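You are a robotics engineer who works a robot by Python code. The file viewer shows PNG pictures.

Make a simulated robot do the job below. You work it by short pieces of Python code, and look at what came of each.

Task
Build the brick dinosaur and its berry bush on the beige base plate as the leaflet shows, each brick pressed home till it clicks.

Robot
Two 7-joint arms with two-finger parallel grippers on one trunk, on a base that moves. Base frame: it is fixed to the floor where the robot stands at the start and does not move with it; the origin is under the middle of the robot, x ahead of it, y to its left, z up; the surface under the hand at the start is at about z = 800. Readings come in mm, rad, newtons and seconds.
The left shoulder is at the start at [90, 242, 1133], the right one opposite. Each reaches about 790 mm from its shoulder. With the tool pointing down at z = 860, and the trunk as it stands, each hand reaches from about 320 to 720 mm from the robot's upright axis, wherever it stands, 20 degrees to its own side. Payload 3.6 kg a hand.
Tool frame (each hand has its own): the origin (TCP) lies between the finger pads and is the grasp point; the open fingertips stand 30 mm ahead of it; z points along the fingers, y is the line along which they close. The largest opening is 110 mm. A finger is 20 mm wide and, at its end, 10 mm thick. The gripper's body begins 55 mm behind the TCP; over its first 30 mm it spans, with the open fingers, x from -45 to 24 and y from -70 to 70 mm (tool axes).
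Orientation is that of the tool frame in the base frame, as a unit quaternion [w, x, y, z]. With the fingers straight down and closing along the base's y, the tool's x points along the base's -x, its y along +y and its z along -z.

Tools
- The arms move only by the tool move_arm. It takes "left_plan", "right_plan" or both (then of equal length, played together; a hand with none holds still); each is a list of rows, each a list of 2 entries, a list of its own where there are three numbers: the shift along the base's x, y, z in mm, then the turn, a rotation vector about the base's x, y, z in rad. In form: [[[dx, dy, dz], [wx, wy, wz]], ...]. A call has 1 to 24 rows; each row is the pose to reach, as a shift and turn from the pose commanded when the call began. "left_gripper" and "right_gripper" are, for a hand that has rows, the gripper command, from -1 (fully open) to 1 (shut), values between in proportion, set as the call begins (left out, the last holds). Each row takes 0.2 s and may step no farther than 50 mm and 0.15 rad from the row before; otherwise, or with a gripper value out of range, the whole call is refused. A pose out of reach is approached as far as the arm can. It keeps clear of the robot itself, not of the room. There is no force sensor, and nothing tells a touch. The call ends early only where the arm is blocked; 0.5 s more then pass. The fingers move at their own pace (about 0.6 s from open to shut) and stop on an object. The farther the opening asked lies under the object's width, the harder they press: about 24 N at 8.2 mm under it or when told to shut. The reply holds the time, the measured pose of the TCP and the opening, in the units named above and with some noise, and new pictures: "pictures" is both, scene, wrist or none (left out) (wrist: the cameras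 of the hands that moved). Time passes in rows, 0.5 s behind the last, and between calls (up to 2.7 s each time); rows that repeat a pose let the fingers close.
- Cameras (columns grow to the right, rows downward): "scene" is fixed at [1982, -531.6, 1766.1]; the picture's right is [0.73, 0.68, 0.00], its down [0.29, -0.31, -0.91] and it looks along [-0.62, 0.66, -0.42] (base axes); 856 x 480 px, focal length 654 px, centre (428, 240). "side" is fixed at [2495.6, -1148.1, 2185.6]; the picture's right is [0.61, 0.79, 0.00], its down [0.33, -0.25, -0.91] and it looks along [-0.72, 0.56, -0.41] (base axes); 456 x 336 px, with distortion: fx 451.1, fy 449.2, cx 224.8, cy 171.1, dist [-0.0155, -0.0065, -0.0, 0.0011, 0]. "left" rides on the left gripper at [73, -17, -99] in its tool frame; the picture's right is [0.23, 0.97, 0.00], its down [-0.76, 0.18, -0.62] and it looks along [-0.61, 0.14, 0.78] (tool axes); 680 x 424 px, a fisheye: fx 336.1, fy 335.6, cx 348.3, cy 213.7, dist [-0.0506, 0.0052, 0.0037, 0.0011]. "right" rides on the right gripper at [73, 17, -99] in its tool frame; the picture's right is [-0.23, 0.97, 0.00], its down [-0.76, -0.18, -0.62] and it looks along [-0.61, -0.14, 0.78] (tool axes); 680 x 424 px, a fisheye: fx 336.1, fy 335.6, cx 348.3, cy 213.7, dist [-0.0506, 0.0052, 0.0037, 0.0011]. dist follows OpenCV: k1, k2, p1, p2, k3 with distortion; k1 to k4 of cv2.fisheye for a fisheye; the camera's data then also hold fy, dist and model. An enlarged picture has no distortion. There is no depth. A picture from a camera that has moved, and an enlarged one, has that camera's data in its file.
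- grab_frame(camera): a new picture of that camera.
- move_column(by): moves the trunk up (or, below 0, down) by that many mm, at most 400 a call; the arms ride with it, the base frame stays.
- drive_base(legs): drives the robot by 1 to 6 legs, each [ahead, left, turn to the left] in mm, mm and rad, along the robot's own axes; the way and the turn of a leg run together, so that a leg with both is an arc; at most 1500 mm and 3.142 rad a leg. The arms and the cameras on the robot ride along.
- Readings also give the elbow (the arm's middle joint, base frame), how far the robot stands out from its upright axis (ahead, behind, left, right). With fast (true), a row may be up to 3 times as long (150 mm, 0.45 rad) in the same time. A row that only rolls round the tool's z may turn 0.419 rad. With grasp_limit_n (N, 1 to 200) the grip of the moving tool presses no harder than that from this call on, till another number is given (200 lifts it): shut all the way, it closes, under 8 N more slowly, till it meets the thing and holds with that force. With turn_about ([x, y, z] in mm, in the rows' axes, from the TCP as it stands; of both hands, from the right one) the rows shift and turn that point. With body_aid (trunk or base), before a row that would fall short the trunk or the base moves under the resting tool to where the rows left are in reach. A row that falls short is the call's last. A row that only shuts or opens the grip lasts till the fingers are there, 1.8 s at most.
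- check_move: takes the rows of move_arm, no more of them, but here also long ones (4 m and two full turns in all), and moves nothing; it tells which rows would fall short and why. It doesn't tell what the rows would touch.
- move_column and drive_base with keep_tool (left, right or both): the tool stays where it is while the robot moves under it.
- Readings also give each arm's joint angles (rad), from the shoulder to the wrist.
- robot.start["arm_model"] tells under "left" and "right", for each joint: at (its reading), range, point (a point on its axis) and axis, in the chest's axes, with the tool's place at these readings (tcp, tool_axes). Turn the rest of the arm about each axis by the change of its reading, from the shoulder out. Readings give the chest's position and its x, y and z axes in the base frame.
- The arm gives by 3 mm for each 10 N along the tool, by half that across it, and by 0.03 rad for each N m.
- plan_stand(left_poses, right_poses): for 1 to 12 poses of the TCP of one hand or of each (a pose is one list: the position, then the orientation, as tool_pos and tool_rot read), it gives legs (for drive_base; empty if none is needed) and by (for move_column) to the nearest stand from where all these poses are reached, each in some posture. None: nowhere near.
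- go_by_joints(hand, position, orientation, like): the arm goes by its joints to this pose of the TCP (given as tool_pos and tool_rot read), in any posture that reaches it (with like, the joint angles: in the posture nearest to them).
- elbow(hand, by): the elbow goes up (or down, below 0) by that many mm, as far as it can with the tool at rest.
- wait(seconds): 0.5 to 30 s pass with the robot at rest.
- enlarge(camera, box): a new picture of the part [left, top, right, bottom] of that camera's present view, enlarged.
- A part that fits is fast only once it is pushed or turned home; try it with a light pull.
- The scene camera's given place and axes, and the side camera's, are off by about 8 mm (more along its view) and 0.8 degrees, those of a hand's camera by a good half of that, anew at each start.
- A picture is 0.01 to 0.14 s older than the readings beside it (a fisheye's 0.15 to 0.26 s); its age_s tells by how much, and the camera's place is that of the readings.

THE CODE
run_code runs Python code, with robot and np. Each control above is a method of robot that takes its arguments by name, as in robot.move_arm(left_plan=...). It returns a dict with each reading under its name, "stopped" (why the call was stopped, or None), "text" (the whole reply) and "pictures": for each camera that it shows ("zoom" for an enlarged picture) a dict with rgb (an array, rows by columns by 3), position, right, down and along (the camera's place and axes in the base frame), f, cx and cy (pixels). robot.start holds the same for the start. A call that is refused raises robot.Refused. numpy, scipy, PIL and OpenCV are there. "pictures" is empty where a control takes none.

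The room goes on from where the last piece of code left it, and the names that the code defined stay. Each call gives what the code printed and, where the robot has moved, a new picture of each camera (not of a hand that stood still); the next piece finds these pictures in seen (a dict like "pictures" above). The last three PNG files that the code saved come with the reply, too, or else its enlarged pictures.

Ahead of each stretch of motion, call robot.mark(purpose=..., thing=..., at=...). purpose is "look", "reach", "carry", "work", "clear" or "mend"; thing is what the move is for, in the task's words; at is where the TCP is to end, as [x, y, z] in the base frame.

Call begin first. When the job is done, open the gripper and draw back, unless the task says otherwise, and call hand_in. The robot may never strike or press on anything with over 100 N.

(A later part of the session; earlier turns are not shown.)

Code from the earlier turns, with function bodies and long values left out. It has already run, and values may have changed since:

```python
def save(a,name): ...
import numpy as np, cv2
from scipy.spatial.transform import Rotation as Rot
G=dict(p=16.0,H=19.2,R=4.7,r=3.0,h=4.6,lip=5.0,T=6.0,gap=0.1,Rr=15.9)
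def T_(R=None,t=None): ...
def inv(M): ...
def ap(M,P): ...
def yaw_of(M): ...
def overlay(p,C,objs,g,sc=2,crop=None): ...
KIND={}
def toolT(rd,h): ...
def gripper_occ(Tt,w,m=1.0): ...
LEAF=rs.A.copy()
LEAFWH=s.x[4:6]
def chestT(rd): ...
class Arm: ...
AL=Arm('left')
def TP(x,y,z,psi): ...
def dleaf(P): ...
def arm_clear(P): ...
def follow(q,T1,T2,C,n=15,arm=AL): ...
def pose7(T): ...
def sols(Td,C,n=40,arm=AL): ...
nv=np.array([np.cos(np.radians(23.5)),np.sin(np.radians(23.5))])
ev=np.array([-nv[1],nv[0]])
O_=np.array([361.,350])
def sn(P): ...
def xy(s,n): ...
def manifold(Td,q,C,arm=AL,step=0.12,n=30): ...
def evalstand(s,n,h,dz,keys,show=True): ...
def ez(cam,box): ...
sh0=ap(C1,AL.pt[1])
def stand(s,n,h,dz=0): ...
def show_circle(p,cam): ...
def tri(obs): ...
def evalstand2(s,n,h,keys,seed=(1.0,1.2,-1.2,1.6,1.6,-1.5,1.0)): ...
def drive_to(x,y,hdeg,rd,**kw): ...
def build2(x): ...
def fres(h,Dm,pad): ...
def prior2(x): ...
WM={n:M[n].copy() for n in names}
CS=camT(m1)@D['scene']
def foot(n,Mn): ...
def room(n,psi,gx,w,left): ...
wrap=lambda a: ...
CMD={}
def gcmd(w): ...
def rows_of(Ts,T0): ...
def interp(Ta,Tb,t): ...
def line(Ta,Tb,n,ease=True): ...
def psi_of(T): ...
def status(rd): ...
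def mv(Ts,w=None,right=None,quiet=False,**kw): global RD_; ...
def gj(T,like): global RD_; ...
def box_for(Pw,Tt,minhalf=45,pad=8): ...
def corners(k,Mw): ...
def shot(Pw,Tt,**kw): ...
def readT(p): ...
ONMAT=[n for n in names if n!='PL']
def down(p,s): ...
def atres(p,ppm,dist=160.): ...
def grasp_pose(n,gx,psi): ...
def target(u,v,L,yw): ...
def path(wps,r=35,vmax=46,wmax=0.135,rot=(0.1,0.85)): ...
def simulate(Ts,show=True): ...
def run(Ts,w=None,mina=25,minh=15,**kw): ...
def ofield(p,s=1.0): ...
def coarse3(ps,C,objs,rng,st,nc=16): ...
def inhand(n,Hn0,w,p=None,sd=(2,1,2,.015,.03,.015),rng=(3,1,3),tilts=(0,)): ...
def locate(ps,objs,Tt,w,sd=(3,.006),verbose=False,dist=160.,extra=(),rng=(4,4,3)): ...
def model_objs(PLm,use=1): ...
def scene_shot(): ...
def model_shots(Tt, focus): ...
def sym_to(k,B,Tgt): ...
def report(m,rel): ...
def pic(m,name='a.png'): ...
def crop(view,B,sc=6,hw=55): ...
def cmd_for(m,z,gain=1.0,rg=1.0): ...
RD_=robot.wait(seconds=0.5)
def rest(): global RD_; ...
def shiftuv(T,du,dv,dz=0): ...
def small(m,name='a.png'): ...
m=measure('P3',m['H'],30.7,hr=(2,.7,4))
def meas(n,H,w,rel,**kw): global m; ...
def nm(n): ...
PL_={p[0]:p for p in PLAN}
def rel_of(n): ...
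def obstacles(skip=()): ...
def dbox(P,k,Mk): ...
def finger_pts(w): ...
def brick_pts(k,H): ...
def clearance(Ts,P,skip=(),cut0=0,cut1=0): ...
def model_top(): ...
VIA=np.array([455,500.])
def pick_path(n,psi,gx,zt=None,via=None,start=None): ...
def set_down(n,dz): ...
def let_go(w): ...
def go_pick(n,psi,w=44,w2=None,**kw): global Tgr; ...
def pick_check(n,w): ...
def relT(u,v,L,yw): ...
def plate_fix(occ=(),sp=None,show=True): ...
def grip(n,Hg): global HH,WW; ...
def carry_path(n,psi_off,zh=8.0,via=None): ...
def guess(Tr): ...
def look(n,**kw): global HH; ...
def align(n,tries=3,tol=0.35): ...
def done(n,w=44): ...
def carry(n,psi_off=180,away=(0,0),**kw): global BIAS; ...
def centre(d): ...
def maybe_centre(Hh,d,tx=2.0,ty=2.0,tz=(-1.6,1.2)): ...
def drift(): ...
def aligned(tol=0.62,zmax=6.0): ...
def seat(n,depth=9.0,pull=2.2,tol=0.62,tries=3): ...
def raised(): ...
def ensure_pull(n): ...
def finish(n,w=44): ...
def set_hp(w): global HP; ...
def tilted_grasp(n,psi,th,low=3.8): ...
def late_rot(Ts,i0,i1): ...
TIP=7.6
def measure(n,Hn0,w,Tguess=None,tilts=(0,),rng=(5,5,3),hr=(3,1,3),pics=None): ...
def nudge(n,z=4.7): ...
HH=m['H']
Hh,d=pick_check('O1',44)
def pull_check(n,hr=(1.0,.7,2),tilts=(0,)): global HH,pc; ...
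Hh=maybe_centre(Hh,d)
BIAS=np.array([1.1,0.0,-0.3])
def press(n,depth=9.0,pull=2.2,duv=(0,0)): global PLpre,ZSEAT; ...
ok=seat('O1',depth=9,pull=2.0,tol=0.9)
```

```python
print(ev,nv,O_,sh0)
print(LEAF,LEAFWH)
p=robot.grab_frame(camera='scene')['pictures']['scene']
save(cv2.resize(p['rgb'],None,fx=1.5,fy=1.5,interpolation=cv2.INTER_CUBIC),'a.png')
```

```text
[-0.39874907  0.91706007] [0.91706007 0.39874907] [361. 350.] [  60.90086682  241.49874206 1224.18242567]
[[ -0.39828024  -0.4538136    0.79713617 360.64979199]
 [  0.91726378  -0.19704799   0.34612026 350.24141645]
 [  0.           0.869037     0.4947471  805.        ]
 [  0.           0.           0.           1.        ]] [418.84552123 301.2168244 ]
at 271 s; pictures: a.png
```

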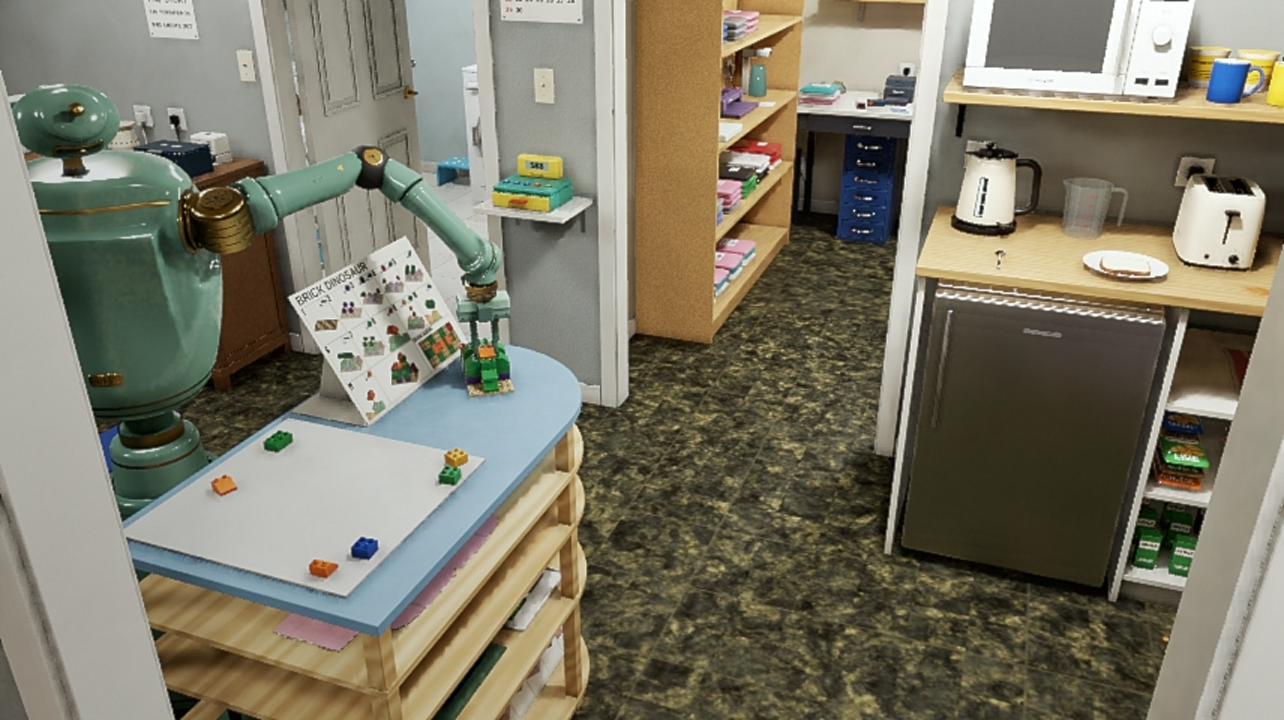

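```python
finish('O1',44)
C0=chestT(RD_); q0=np.array(RD_['left_joint angles'])
print(AL.fk(q0,C0)[1].round(0))
print('shoulder sn',sn(AL.fk(q0,C0)[1][1]).round(0),'base sn',sn(RD_['robot x, y, heading'][:2]).round(0))
Tg3=grasp_pose('O3',4,-65); print(Tg3[:3,3],psi_of(Tg3))
def place_pose(n,psi_off=180,gx=None,dz=0):
    gx=PL_[n][5] if gx is None else gx
    B=WM['PL']@rel_of(n); c=ap(B,[gx,0,TIP+30]); return TP(c[0],c[1],c[2]+dz,wrap(np.degrees(yaw_of(WM['PL']))+psi_off))
Tp3=place_pose('O3'); print(Tp3[:3,3],psi_of(Tp3))
for s in (-35,-70,-90,-110,-130,-150):
  for n_ in (-238,-225):
    C,b=stand(s,n_,-39)
    q=q0.copy(); T=CMD['left']; 
    # follow a way
    Tv=TP(560,330,950,-45)
    q,ok=follow(q,C@inv(C0)@T,Tv,C); q1,ok1=follow(q,Tv,Tg3,C); P1=AL.fk(q1,C)[1]
    Tu=place_pose('O3',dz=50); q2,ok2=follow(q,Tv,Tu,C); P2=AL.fk(q2,C)[1]; q3,ok3=follow(q2,Tu,place_pose('O3',dz=-9),C); P3=AL.fk(q3,C)[1]
    print(s,n_,'base',b.round(0),sn(b).round(0),'pick',ok1,round(np.linalg.norm(P1[5]-P1[1])),'q4 %.2f'%q1[3],'place',ok2,ok3,round(np.linalg.norm(P3[5]-P3[1])),'q4 %.2f'%q3[3],arm_clear(P3))
```

```text
opening 44.8
[[ 113.  170. 1223.]
 [ 156.  223. 1223.]
 [ 158.  314. 1245.]
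 [ 184.  531. 1274.]
 [ 242.  589. 1223.]
 [ 374.  653. 1092.]
 [ 374.  653. 1037.]]
shoulder sn [ -35. -239.] base sn [ -93. -481.]
[736.10881361  37.27099547 845.94192461] -64.66758929252296
[351.71144155 662.96753352 901.34393244] -30.655561815823262
-35 -238 base [-43.  74.] [ -92. -480.] pick False 601 q4 0.36 place True True 502 q4 1.37 [111, 125, 131, 161]
-35 -225 base [-31.  79.] [ -92. -467.] pick False 601 q4 0.05 place True True 493 q4 1.42 [107, 125, 134, 161]
-70 -238 base [-29.  42.] [-127. -480.] pick False 598 q4 0.45 place True True 525 q4 1.22 [109, 118, 120, 161]
-70 -225 base [-17.  47.] [-127. -467.] pick False 603 q4 0.26 place True True 516 q4 1.28 [107, 119, 123, 161]
-90 -238 base [-21.  23.] [-147. -480.] pick False 603 q4 0.26 place True True 539 q4 1.12 [107, 111, 114, 161]
-90 -225 base [-9. 28.] [-147. -467.] pick True 594 q4 0.54 place True True 530 q4 1.19 [105, 114, 117, 161]
-110 -238 base [-13.   5.] [-167. -480.] pick True 592 q4 0.57 place True True 553 q4 1.01 [104, 103, 106, 161]
-110 -225 base [-1. 10.] [-167. -467.] pick True 582 q4 0.72 place True True 545 q4 1.08 [103, 107, 111, 161]
-130 -238 base [ -5. -13.] [-187. -480.] pick True 582 q4 0.73 place True True 568 q4 0.88 [104, 92, 99, 161]
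-130 -225 base [ 7. -8.] [-187. -467.] pick True 572 q4 0.84 place True True 560 q4 0.95 [103, 98, 104, 161]
-150 -238 base [  3. -32.] [-207. -480.] pick True 571 q4 0.84 place True True 583 q4 0.71 [105, 79, 89, 161]
-150 -225 base [ 15. -27.] [-207. -467.] pick True 561 q4 0.94 place True True 575 q4 0.80 [104, 87, 95, 161]
at 272 s; pictures: scene, left, side
```

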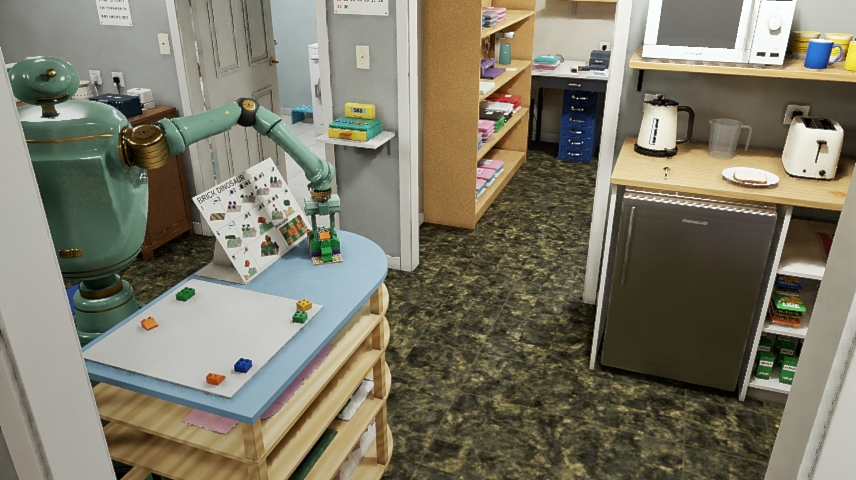

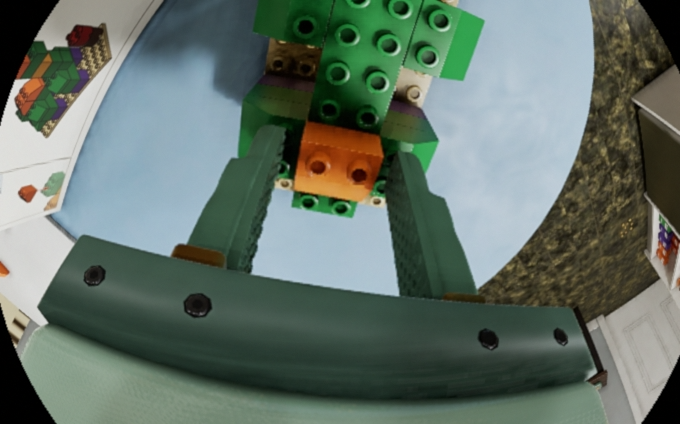

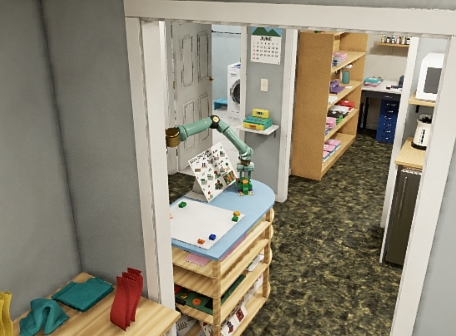

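```python
SH=115.
Tg3=grasp_pose('O3',4,-65); Tpre=Tg3.copy(); Tpre[:3,3]+=np.r_[SH*ev,58]
a=CMD['left'][:3,3]; z1=max(a[2]+42,model_top()+48)
Ts=path([CMD['left'],np.r_[a[:2],z1],np.r_[VIA,z1],Tpre],rot=(0.1,0.97))
print('finger clearance',clearance(Ts,finger_pts(44),cut0=14))
robot.mark(purpose='reach',thing=nm('O3'),at=[float(x) for x in Tg3[:3,3]])
run(Ts)
bx,by,bh=RD_['robot x, y, heading']; T0=toolT(RD_,'left'); ecmd=CMD['left'][:3,3]-T0[:3,3]
RD_=drive_to(bx-SH*ev[0],by-SH*ev[1],np.degrees(bh),RD_)
print(RD_['text'])
```

```text
finger clearance (6.2, 'O1', 0)
sim rows 17 ok True arm clr 65 hand clr 126 q [ 1.16  0.95 -1.07  0.99  1.83 -1.76  0.07]
t276 pos [691.5 142.1 903.4] psi -64.5 err [ 1.2 -0.6 -0.5] [ 0.001  0.002 -0.003] w 44.8 q [ 1.18  0.96 -1.11  0.99  1.85 -1.74  0.07] elb [ 449.  296. 1138.] clr [67, 76, 182, 395] chz 1225.2 
clock: 277.7
left_tool_pos: [738.2, 38.4, 902.3]
left_tool_rot: [0.0, 0.535, 0.845, -0.001]
left_width: 44.8
left_joint angles: [1.182, 0.956, -1.112, 0.993, 1.85, -1.738, 0.07]
left_elbow: [496.2, 192.1, 1137.1]
right_tool_pos: [190.6, -354.5, 1220.3]
right_tool_rot: [-0.001, 0.556, 0.831, 0.0]
right_width: 109.9
right_joint angles: [2.393, 0.668, -1.723, 2.065, -1.569, 1.922, -1.911]
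right_elbow: [-49.5, -516.0, 1391.3]
trunk travel left (down, up): [-339.0, 424.0]
robot x, y, heading: [3.2, -31.1, -0.679]
stands out: [585.0, 316.0, 575.0, 477.0]
chest position: [37.5, -57.0, 1224.3]
chest axes: [[0.7726, -0.6242, -0.1158], [0.6285, 0.7778, 0.0], [0.0901, -0.0728, 0.9933]]
at 278 s; pictures: scene, right, left, side
```

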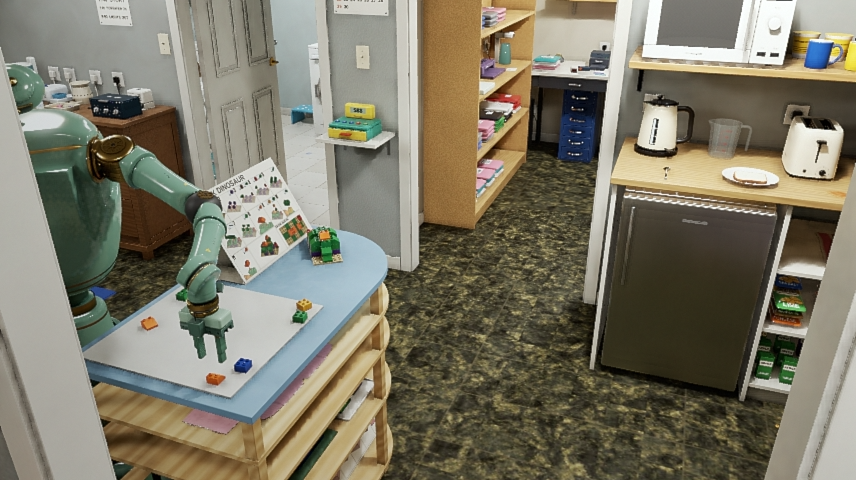

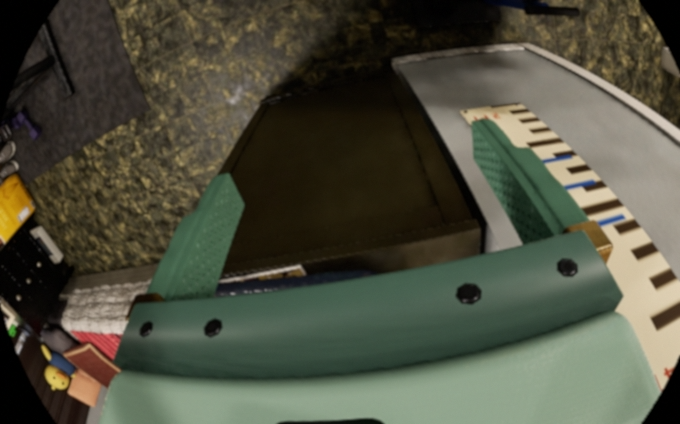

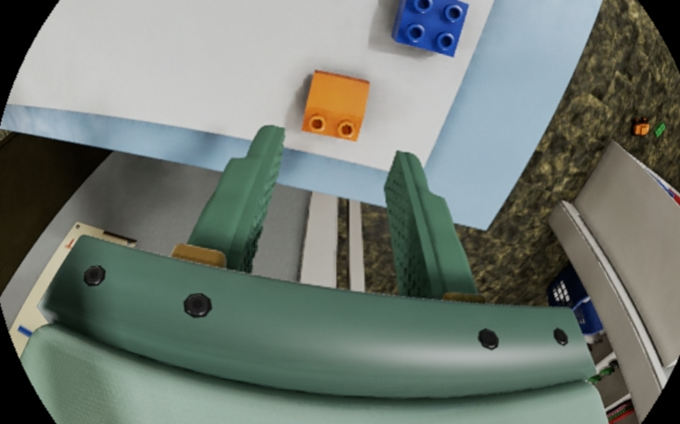

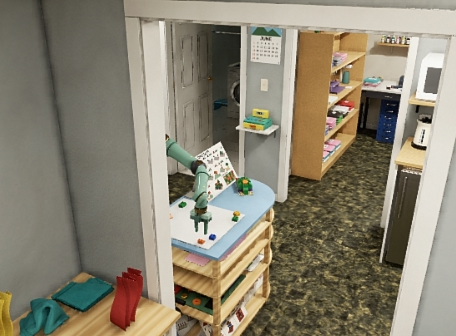

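```python
Tm=toolT(RD_,'left'); CMD['left']=TP(*(Tm[:3,3]+[-0.6,0.3,0.3]),psi_of(Tm))
H0=inv(Tm)@WM['O3']; Hh,info,v=inhand('O3',H0,44,sd=(4,4,2,.01,.01,.03),rng=(7,7,2))
Wn=Tm@Hh; print('O3 seen at',Wn[:3,3].round(1),np.degrees(yaw_of(Wn)).round(1),'stored',WM['O3'][:3,3].round(1),info['score'],info['per'])
save(cv2.resize(overlay(*v,G,1),None,fx=.6,fy=.6,interpolation=cv2.INTER_AREA),'a.png')
z=ez('left',[610,100,680,160]); save(z['rgb'],'b.png')
```

```text
O3 seen at [734.4  39.9 807.1] -64.8 stored [734.4  40.9 808.3] 0.735277363246073 {(0, 0): (199, 0.92)}
at 278 s; pictures: a.png, b.png
```

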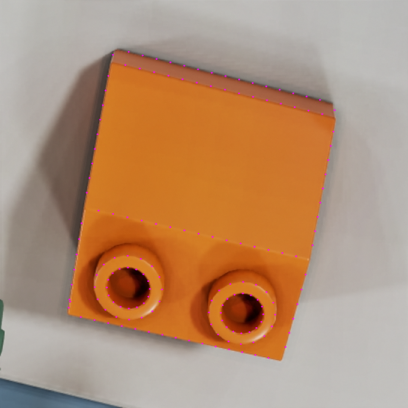

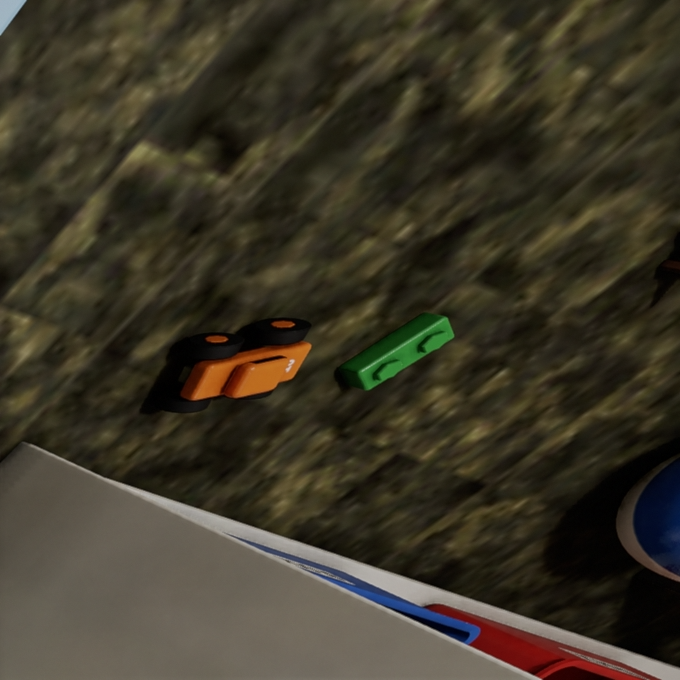

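```python
WM['O3'][:3,3]=[734.4,40.1,807.7]
Tgr=grasp_pose('O3',4,-65)
Ts=line(CMD['left'],Tgr,3)
print(clearance(Ts,finger_pts(44)))
run(Ts+[Ts[-1]]); rest()
Hh,d=pick_check('O3',44)
```

```text
(5.6, 'O3', 2)
sim rows 4 ok True arm clr 132 hand clr 410 q [ 1.1   0.88 -1.12  0.86  1.77 -1.58 -0.05]
t279 pos [739.3  36.2 846.1] psi -64.7 err [ 3.2 -0.3  0.8] [ 0.002 -0.001  0.   ] w 44.8 q [ 1.11  0.86 -1.1   0.83  1.77 -1.59 -0.07] elb [ 491.  169. 1111.] clr [133, 145, 243, 471] chz 1224.3 
brick in tool, off by [ 1.8 -2.8  0.3] [-0.002 -0.005  0.001] score 0.74 {(0, 0): (199, 0.88)}
at 279 s; pictures: scene, left, side, a.png
```

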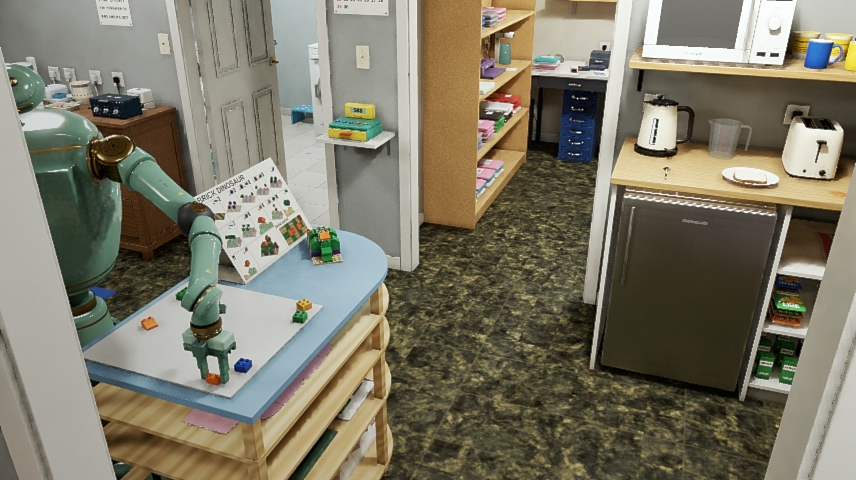

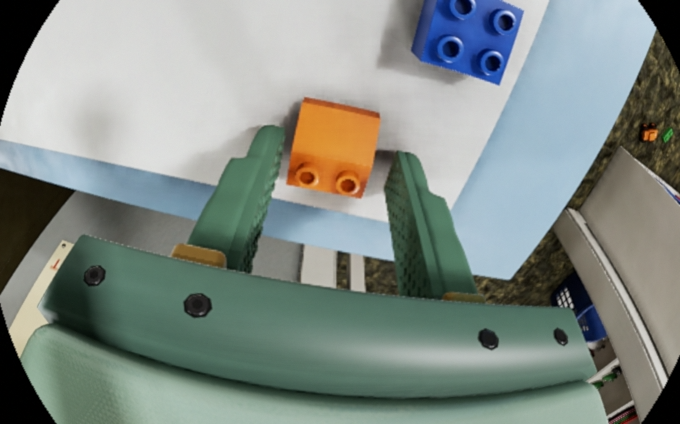

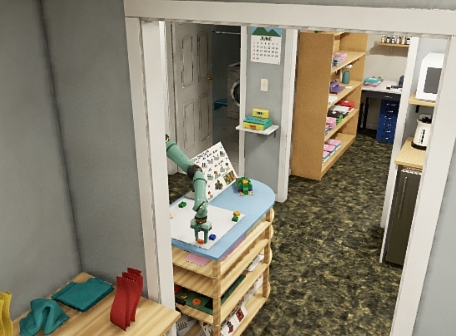

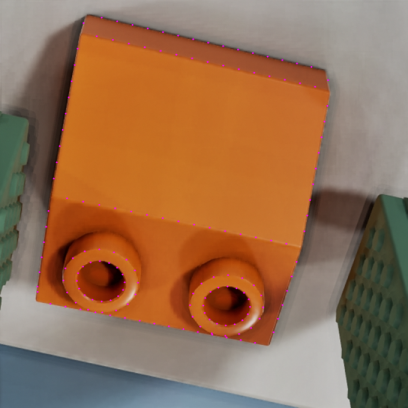

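```python
Hh=maybe_centre(Hh,d); grip('O3',Hh)
C0=chestT(RD_); q0=np.array(RD_['left_joint angles'])
picks={'G22':grasp_pose('G22',0,-59),'Y':grasp_pose('Y',0,2),'Yb':grasp_pose('Y',0,-88),'B23':grasp_pose('B23',8,-66),'O2':grasp_pose('O2',4,3)}
places={'O3':place_pose('O3'),'G22':place_pose('G22'),'B23':place_pose('B23',gx=-8),'O2':place_pose('O2'),'O2up':place_pose('O2',dz=45)}
for s,n_ in ((-35,-238),(-15,-265),(-25,-255),(-35,-265),(-5,-245)):
    C,b=stand(s,n_,-38.9); Tv=TP(520,330,930,-45)
    q,ok=follow(q0,C@inv(C0)@CMD['left'],Tv,C); out=[]
    for k,T in list(picks.items())+list(places.items()):
        q1,ok1=follow(q,Tv,T,C); P=AL.fk(q1,C)[1]; out.append('%s %s %d q4 %.2f clr %d'%(k,ok1,np.linalg.norm(P[5]-P[1]),q1[3],min(arm_clear(P))))
    print(s,n_,b.round(0),sn(b).round(0)); print('   '+'\n   '.join(out))
```

```text
gripped 30.6 seat [ 4.07 -0.13 37.22] score 0.69 {(0, 0): (190, 0.82)}
-35 -238 [-42.  73.] [ -93. -480.]
   G22 True 547 q4 1.06 clr 71
   Y True 520 q4 1.25 clr 84
   Yb True 520 q4 1.25 clr 84
   B23 True 250 q4 2.48 clr 61
   O2 True 349 q4 2.10 clr 50
   O3 True 499 q4 1.39 clr 112
   G22 True 507 q4 1.33 clr 113
   B23 True 499 q4 1.39 clr 114
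   O2 True 496 q4 1.40 clr 114
   O2up True 491 q4 1.43 clr 114
-15 -265 [-75.  81.] [ -73. -507.]
   G22 True 575 q4 0.80 clr 62
   Y True 547 q4 1.06 clr 78
   Yb True 546 q4 1.06 clr 79
   B23 True 273 q4 2.40 clr 52
   O2 True 375 q4 1.99 clr 37
   O3 True 506 q4 1.34 clr 123
   G22 True 511 q4 1.31 clr 122
   B23 True 502 q4 1.36 clr 126
   O2 True 500 q4 1.38 clr 126
   O2up True 495 q4 1.41 clr 126
-25 -255 [-62.  76.] [ -83. -497.]
   G22 True 564 q4 0.91 clr 68
   Y True 536 q4 1.14 clr 80
   Yb True 536 q4 1.14 clr 81
   B23 True 263 q4 2.44 clr 56
   O2 True 363 q4 2.04 clr 42
   O3 True 505 q4 1.35 clr 119
   G22 True 511 q4 1.31 clr 120
   B23 True 503 q4 1.36 clr 121
   O2 True 500 q4 1.38 clr 121
   O2up True 495 q4 1.41 clr 121
-35 -265 [-67.  63.] [ -93. -507.]
   G22 True 572 q4 0.84 clr 66
   Y True 545 q4 1.07 clr 81
   Yb True 545 q4 1.07 clr 81
   B23 True 264 q4 2.43 clr 56
   O2 True 360 q4 2.06 clr 42
   O3 True 518 q4 1.26 clr 122
   G22 True 525 q4 1.22 clr 117
   B23 True 516 q4 1.28 clr 126
   O2 True 514 q4 1.29 clr 127
   O2up True 509 q4 1.32 clr 128
-5 -245 [-61.  98.] [ -63. -487.]
   G22 True 559 q4 0.96 clr 66
   Y True 529 q4 1.19 clr 78
   Yb True 529 q4 1.19 clr 79
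   B23 True 267 q4 2.42 clr 55
   O2 True 374 q4 2.00 clr 41
   O3 True 485 q4 1.47 clr 114
   G22 True 491 q4 1.43 clr 114
   B23 True 482 q4 1.48 clr 114
   O2 True 479 q4 1.50 clr 114
   O2up True 474 q4 1.53 clr 114
at 281 s; pictures: scene, left, side, 938_zoom.png
```

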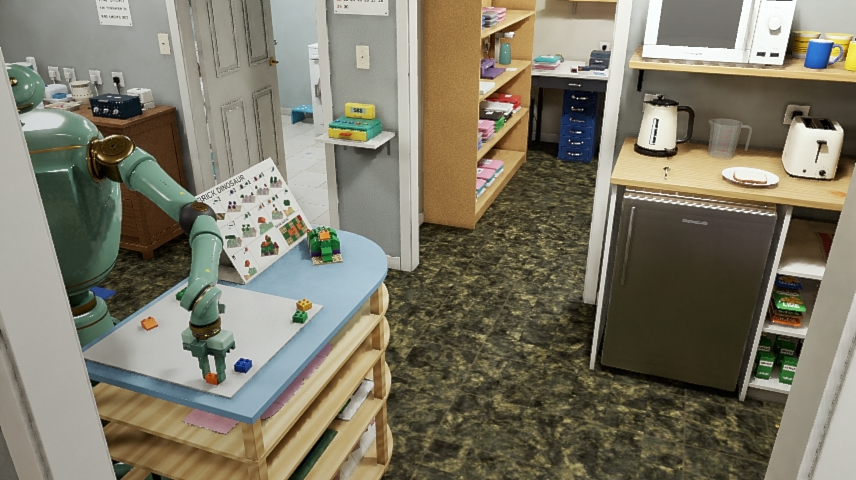

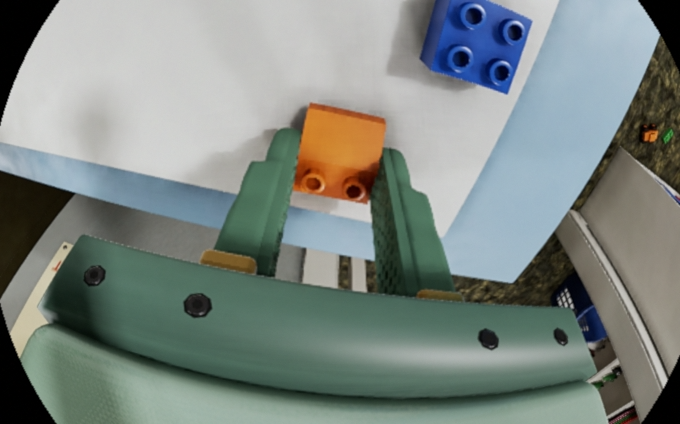

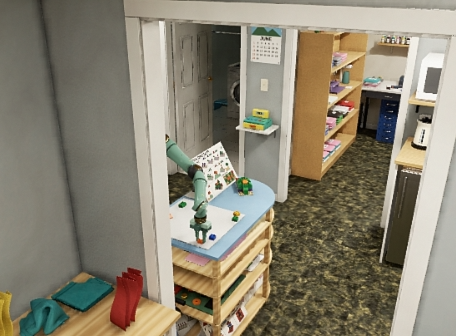

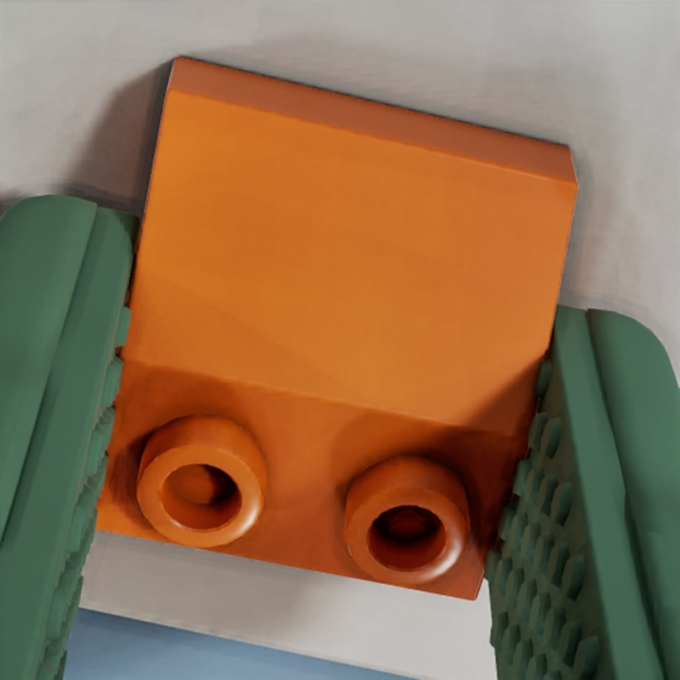

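```python
Cn,bn=stand(-10,-260,-38.9)
Tl=CMD['left'].copy(); Tl[2,3]+=62
C0=chestT(RD_); q0=np.array(RD_['left_joint angles']); q1,ok=follow(q0,CMD['left'],Tl,C0)
bx,by,bh=RD_['robot x, y, heading']; dv=bn-np.array([bx,by]); print(bn,dv)
for t in (0,.5,1):
    Ct=T_(t=np.r_[dv*t,0])@C0; print(t,arm_clear(AL.fk(q1,Ct)[1]))
assert min(arm_clear(AL.fk(q1,Ct)[1]))>30
Tp3=place_pose('O3')
robot.mark(purpose='carry',thing=nm('O3'),at=[float(x) for x in Tp3[:3,3]])
run(line(CMD['left'],Tl,3))
RD_=drive_to(bn[0],bn[1],np.degrees(bh),RD_)
Tm=toolT(RD_,'left'); CMD['left']=TP(*(Tm[:3,3]+[-1.0,0.2,0.2]),psi_of(Tm))
print(RD_['text'])
```

```text
[-72.49609948  87.45339449] [-75.59609948 118.35339449]
0 [132, 144, 242, 482]
0.5 [86, 95, 193, 421]
1 [63, 65, 157, 362]
sim rows 3 ok True arm clr 131 hand clr 412 q [ 1.17  0.98 -1.1   1.04  1.85 -1.75  0.1 ]
t282 pos [733.9  35.1 907.1] psi -64.7 err [ 1.1 -1.8  0.6] [0.001 0.002 0.   ] w 30.6 q [ 1.17  0.97 -1.09  1.03  1.85 -1.76  0.1 ] elb [ 495.  197. 1136.] clr [132, 144, 243, 484] chz 1225.0 
clock: 282.9
left_tool_pos: [657.2, 157.9, 908.6]
left_tool_rot: [0.002, 0.535, 0.845, -0.002]
left_width: 30.6
left_joint angles: [1.166, 0.97, -1.089, 1.033, 1.85, -1.758, 0.101]
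left_elbow: [417.6, 318.0, 1136.7]
right_tool_pos: [111.2, -232.3, 1220.4]
right_tool_rot: [0.001, 0.555, 0.832, 0.0]
right_width: 109.9
right_joint angles: [2.393, 0.668, -1.723, 2.065, -1.569, 1.922, -1.909]
right_elbow: [-127.1, -394.0, 1390.9]
trunk travel left (down, up): [-339.0, 424.0]
robot x, y, heading: [-71.5, 90.6, -0.681]
stands out: [579.0, 325.0, 573.0, 475.0]
chest position: [-41.2, 66.1, 1224.3]
chest axes: [[0.772, -0.6256, -0.112], [0.6295, 0.777, -0.0015], [0.088, -0.0693, 0.9937]]
at 283 s; pictures: scene, right, left, side
```

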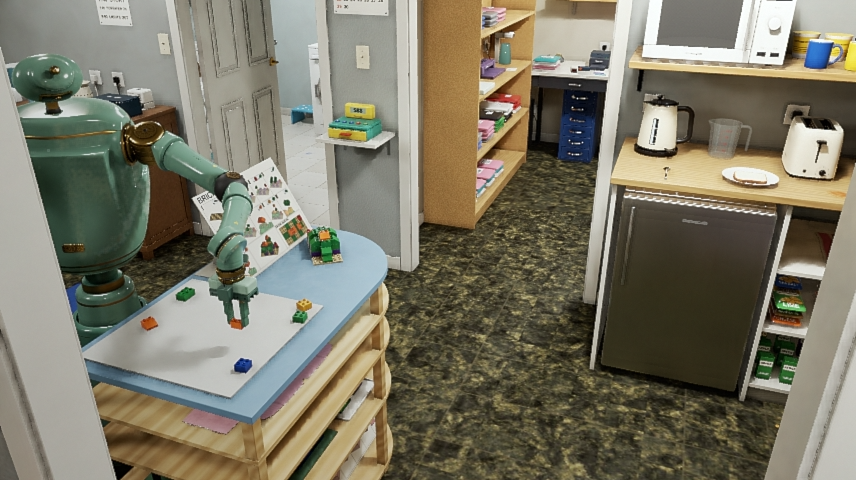

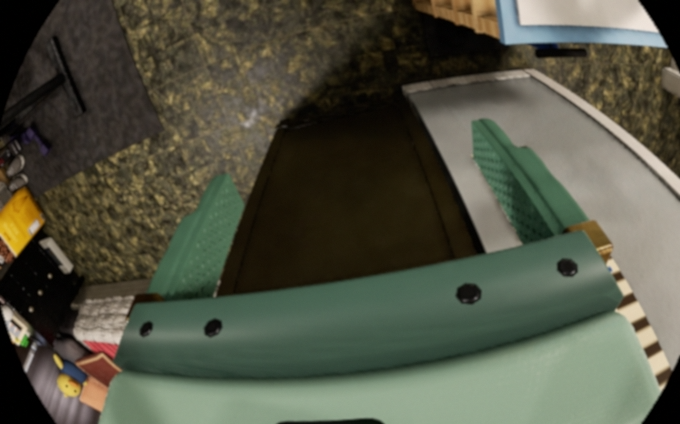

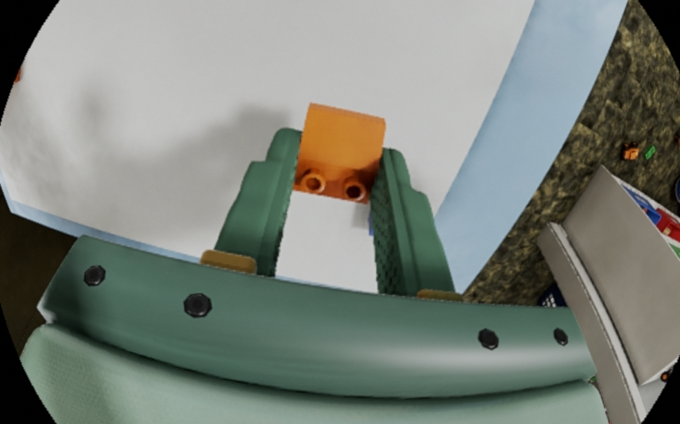

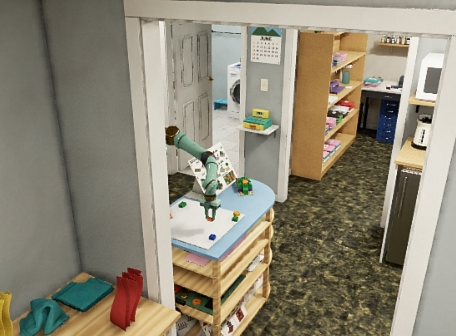

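```python
rest(); Tm=toolT(RD_,'left'); print(Tm[:3,3],psi_of(Tm),RD_['robot x, y, heading'])
pc_=0.5*Tm[:3,3]+0.5*np.array([658.3,156.9,906.5]); CMD['left']=TP(*pc_,psi_of(Tm)); print(pc_)
plate_fix()
B0=BIAS.copy(); BIAS=B0-np.r_[4.5,0,0]; Ts=carry_path('O3',180,zh=9.5); BIAS=B0
Te=Ts[-1]; z2=max(Te[2,3]+30,model_top()+38+18)
Ts=path([CMD['left'],np.r_[VIA,z2-4],np.r_[Te[:2,3],z2],Te])
c1=clearance(Ts,finger_pts(WW+1)); c2=clearance(Ts,brick_pts(KIND['O3'],HH),cut0=8,skip=('PL',)); print('clearance fingers',c1,'brick',c2)
simulate(Ts); print(np.array([T[:3,3] for T in Ts]).round(0))
```

```text
[656.2 156.3 907.2] -64.67880315716098 [-71.4, 90.5, -0.681]
[657.25 156.6  906.85]
plate moved [-0.37 -1.15] 0.0043 score 0.56 at [349.2 665.8] 149.6 [0.88, 0.83, 0.84, 0.84, 0.86, 1.0, 0.85, 0.85, 0.85, 0.7, 0.91, 0.92, 0.92, 0.89, 0.95, 0.93]
clearance fingers (5.3, 'O1', 15) brick (3.6, 'O1', 15)
sim rows 16 ok True arm clr 63 hand clr 106 q [ 1.23  2.24 -2.09  1.4   2.4  -0.95 -0.75]
[[647. 174. 909.]
 [629. 205. 911.]
 [606. 244. 915.]
 [583. 283. 919.]
 [560. 322. 923.]
 [537. 361. 926.]
 [514. 400. 930.]
 [491. 439. 934.]
 [468. 478. 937.]
 [444. 516. 939.]
 [420. 555. 941.]
 [396. 593. 942.]
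 [373. 629. 942.]
 [356. 656. 937.]
 [350. 666. 922.]
 [350. 666. 911.]]
at 283 s; pictures: scene, right, side, 945_zoom.png
```

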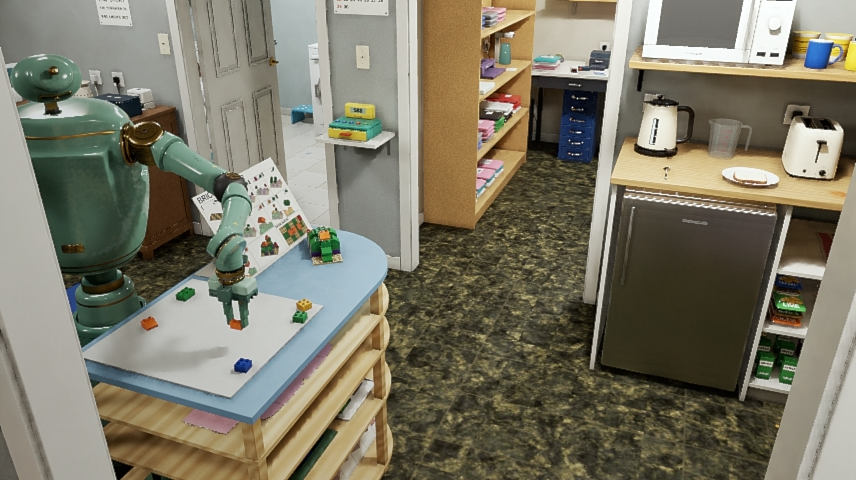

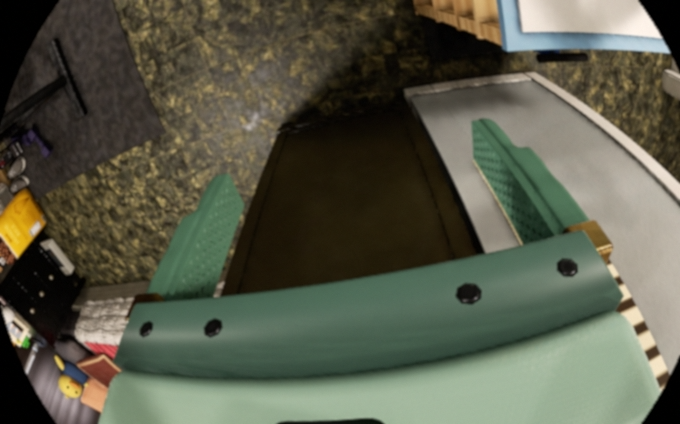

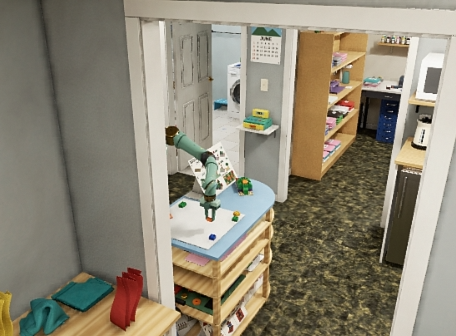

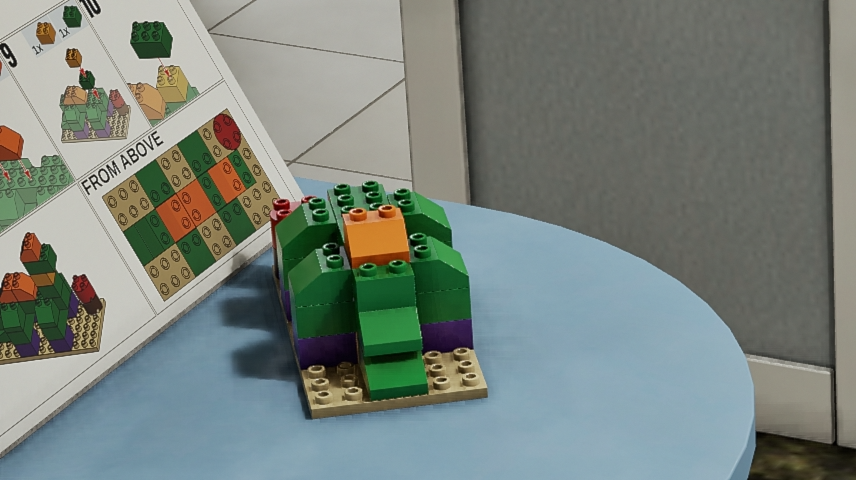

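```python
robot.mark(purpose='carry',thing=nm('O3'),at=[float(a) for a in Ts[-1][:3,3]-[0,0,9]])
run(Ts+[Ts[-1]]); rest(); look('O3'); small(m,'b.png')
```

```text
sim rows 17 ok True arm clr 63 hand clr 106 q [ 1.23  2.24 -2.09  1.4   2.4  -0.95 -0.75]
t288 pos [348.9 665.4 910.9] psi -29.9 err [-0.9 -0.2  0.1] [-0.001 -0.004 -0.003] w 30.6 q [ 1.23  2.24 -2.09  1.4   2.4  -0.94 -0.76] elb [ 166.  543. 1290.] clr [119, 136, 148, 169] chz 1224.5 
 brick-target uvz [3.76 0.82 9.05] rot [-0.004  0.015  0.003] | plate [ 0.075 -0.004 -0.   ] | hand [ 3.78 -0.04 37.25] | vis-cmd [-1.1 -0.5 -0.7] read-cmd [ 0.2  0.4 -0.6] | q (0.65, 0.61) (158, 0.78) (126, 0.87) med 0.42
   arm error uvz [ 0.68  0.99 -0.72] [-0.0023 -0.0011  0.0017] q [1.225, 2.243, -2.089, 1.403, 2.405, -0.942, -0.754]
at 288 s; pictures: scene, left, side, b.png
```

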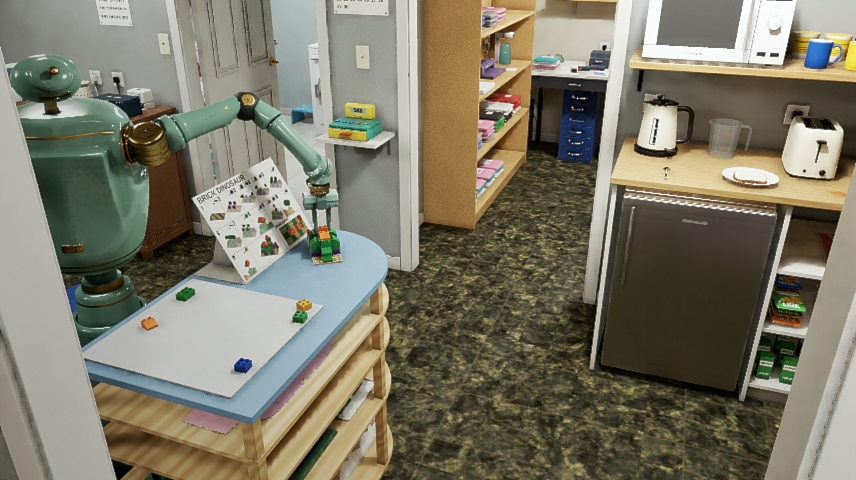

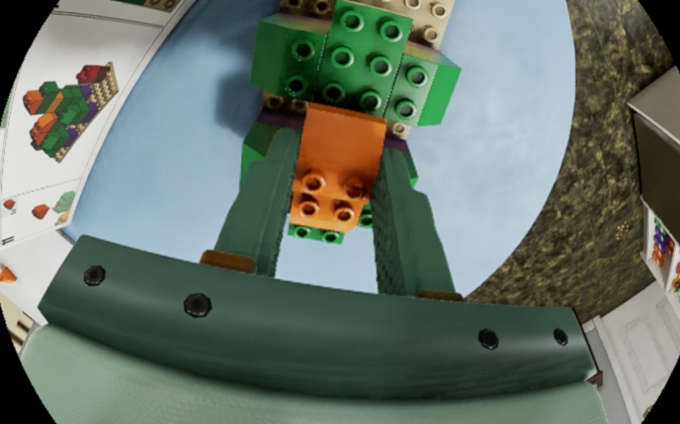

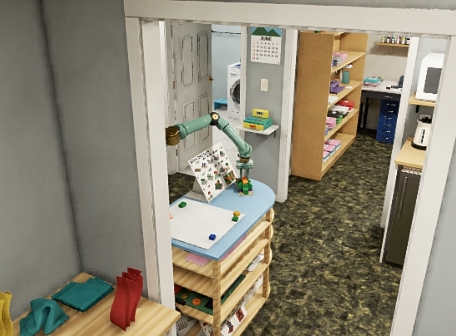

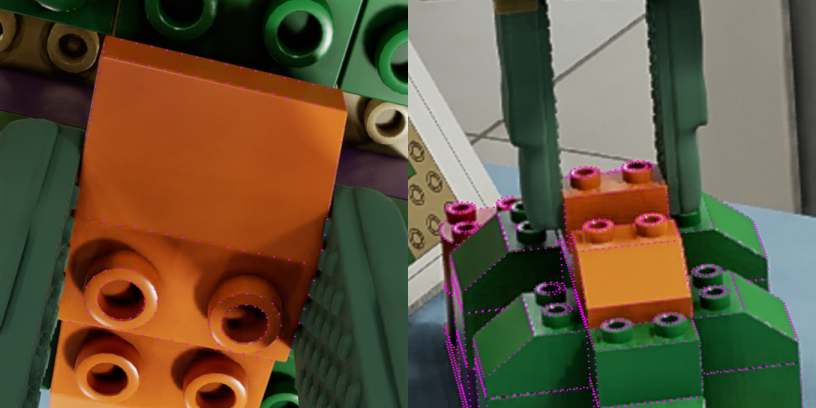

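```python
ok=seat('O3',depth=9,pull=2.0,tol=0.8); print(ok)
```

```text
brick-target uvz [0.16 0.14 4.27] rot [-0.005  0.014  0.005] | plate [-0.002 -0.011 -0.   ] | hand [ 3.82 -0.01 37.23] | vis-cmd [-1.1 -0.5 -1.1] read-cmd [-1.1 -0.4 -0.5] | q (0.65, 0.62) (158, 0.8) (123, 0.88) med 0.44
   arm error uvz [ 0.74  0.99 -1.08] [-0.0023 -0.001   0.0016] q [1.234, 2.229, -2.1, 1.393, 2.402, -0.934, -0.752]
t291 pos [353.5 663.8 903.4] psi -30.1 err [-0.  -0.5 -0.2] [ 0.003 -0.003  0.   ] w 30.6 q [ 1.24  2.22 -2.11  1.38  2.4  -0.94 -0.76] elb [ 170.  543. 1281.] clr [119, 133, 145, 168] chz 1224.4 
PULL: brick on its seat uvz [-0.62 -0.23 -0.57] [-0.007  0.012  0.006] slip [-0.15  0.02  0.08] | scene sees brick raised by 2.2 q 0.68 0.56 0.52
True
at 292 s; pictures: scene, left, side, a.png
```

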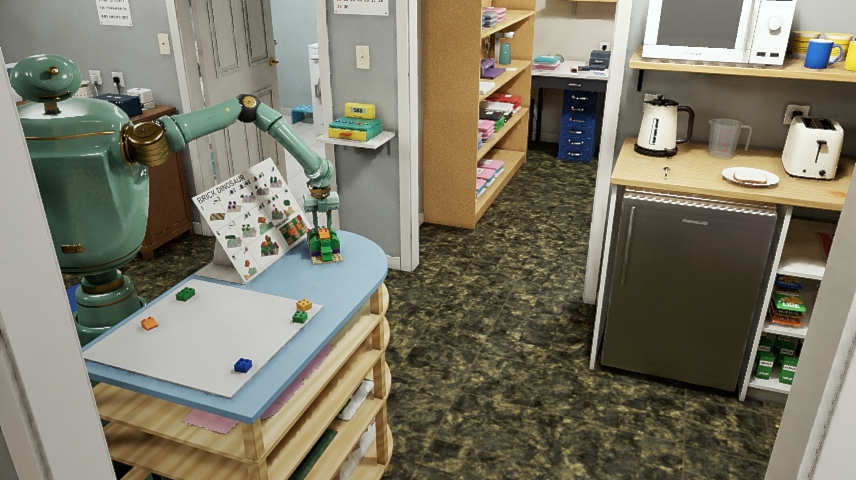

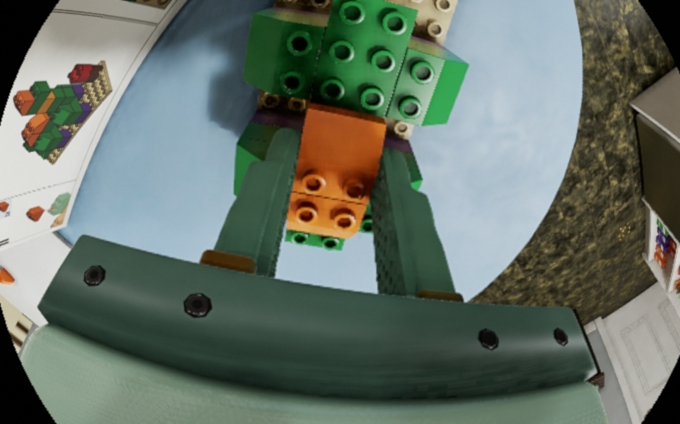

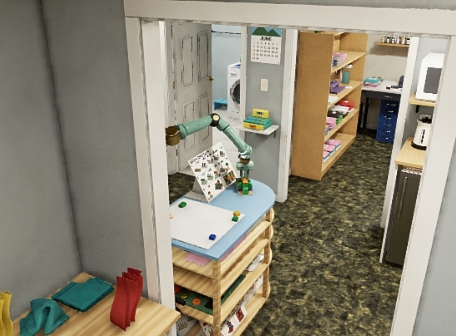

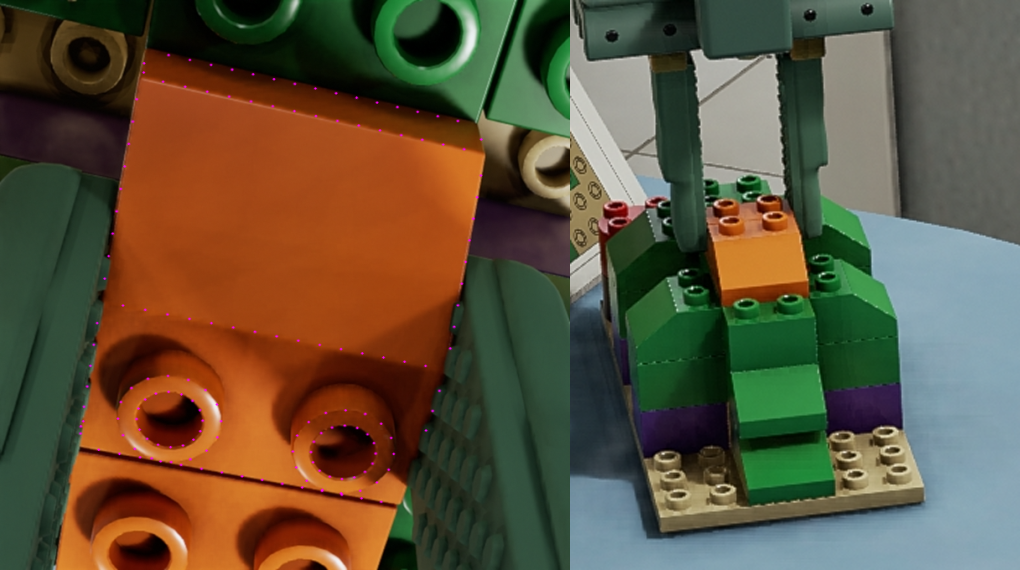

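```python
finish('O3',44)
go_pick('G22',-59); rest(); Hh,d=pick_check('G22',44)
```

```text
opening 43.7
finger clearance (5.9, 'O3', 0)
sim rows 15 ok True arm clr 65 hand clr 114 q [ 0.95  1.2  -1.15  0.86  1.97 -1.43 -0.34]
t296 pos [656.6 339.6 845.9] psi -59.3 err [-0.2 -1.7 -0. ] [ 0.005 -0.003  0.001] w 43.7 q [ 0.97  1.2  -1.19  0.85  1.99 -1.41 -0.35] elb [ 393.  387. 1140.] clr [67, 67, 154, 295] chz 1226.3 
brick in tool, off by [-0.6  0.8 -0.2] [ 0.    -0.006  0.002] score 0.74 {(0, 0): (326, 0.89)}
at 296 s; pictures: scene, left, side, a.png
```

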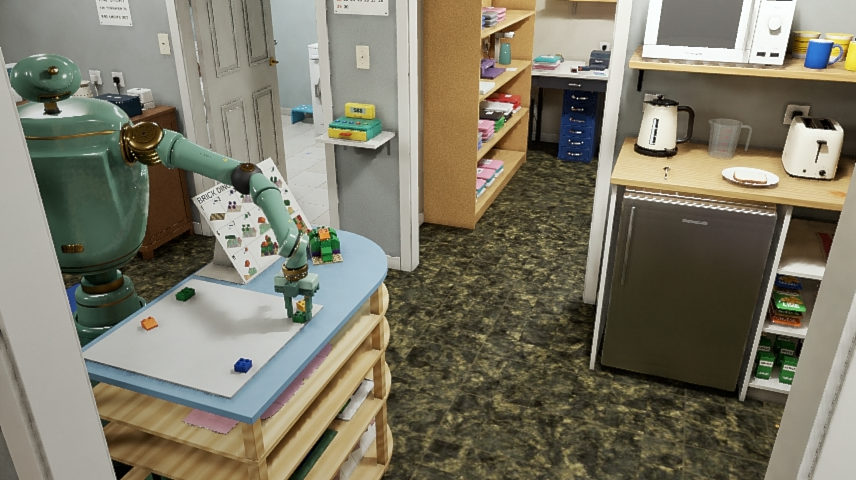

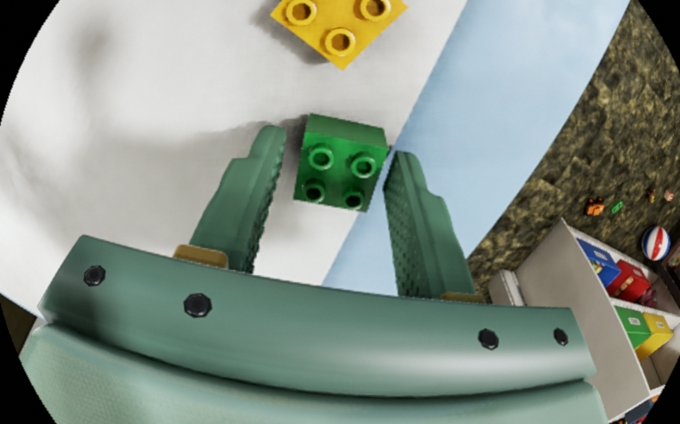

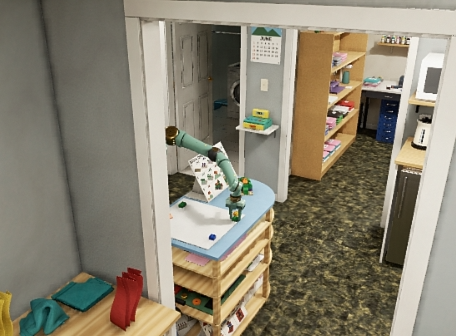

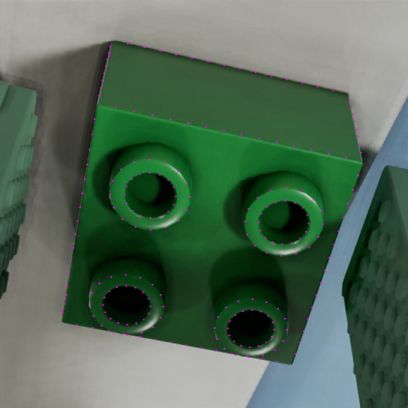

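```python
Hh=maybe_centre(Hh,d); grip('G22',Hh); carry('G22',psi_off=180,zh=8.5,away=(0,-0.6)); look('G22'); small(m,'b.png')
```

```text
gripped 30.8 seat [-0.68 -0.27 36.67] score 0.68 {(0, 0): (317, 0.83)}
plate moved [0.68 0.02] 0.0022 score 0.54 at [348.5 666.2] 149.7 [0.87, 0.72, 0.84, 0.84, 0.92, 0.17, 0.81, 0.86, 0.79, 0.53, 0.91, 0.92, 0.89, 0.85, 0.94, 0.86, 0.88]
clearance fingers (11.0, 'Gs4', 14) brick (4.2, 'L8', 14)
sim rows 16 ok True arm clr 70 hand clr 81 q [ 1.29  2.31 -2.17  1.36  2.43 -0.95 -0.88]
t301 pos [307.  688.7 911.3] psi -30.4 err [-0.9 -2.2  2.1] [0.001 0.002 0.006] w 30.8 q [ 1.29  2.33 -2.16  1.38  2.4  -0.96 -0.86] elb [ 135.  544. 1286.] clr [121, 139, 129, 143] chz 1226.5 
 brick-target uvz [-0.27  3.47  8.86] rot [-0.004  0.005 -0.002] | plate [-0.022  0.033  0.   ] | hand [-0.68 -0.05 36.59] | vis-cmd [-2.8 -3.4 -0. ] read-cmd [-3.  -2.6  0.9] | q (0.66, 0.65) (260, 0.91) (237, 0.86) med 0.45
   arm error uvz [ 0.71  4.37 -0.02] [-0.0012 -0.0027 -0.0043] q [1.292, 2.328, -2.161, 1.381, 2.403, -0.958, -0.862]
at 302 s; pictures: scene, left, side, b.png
```

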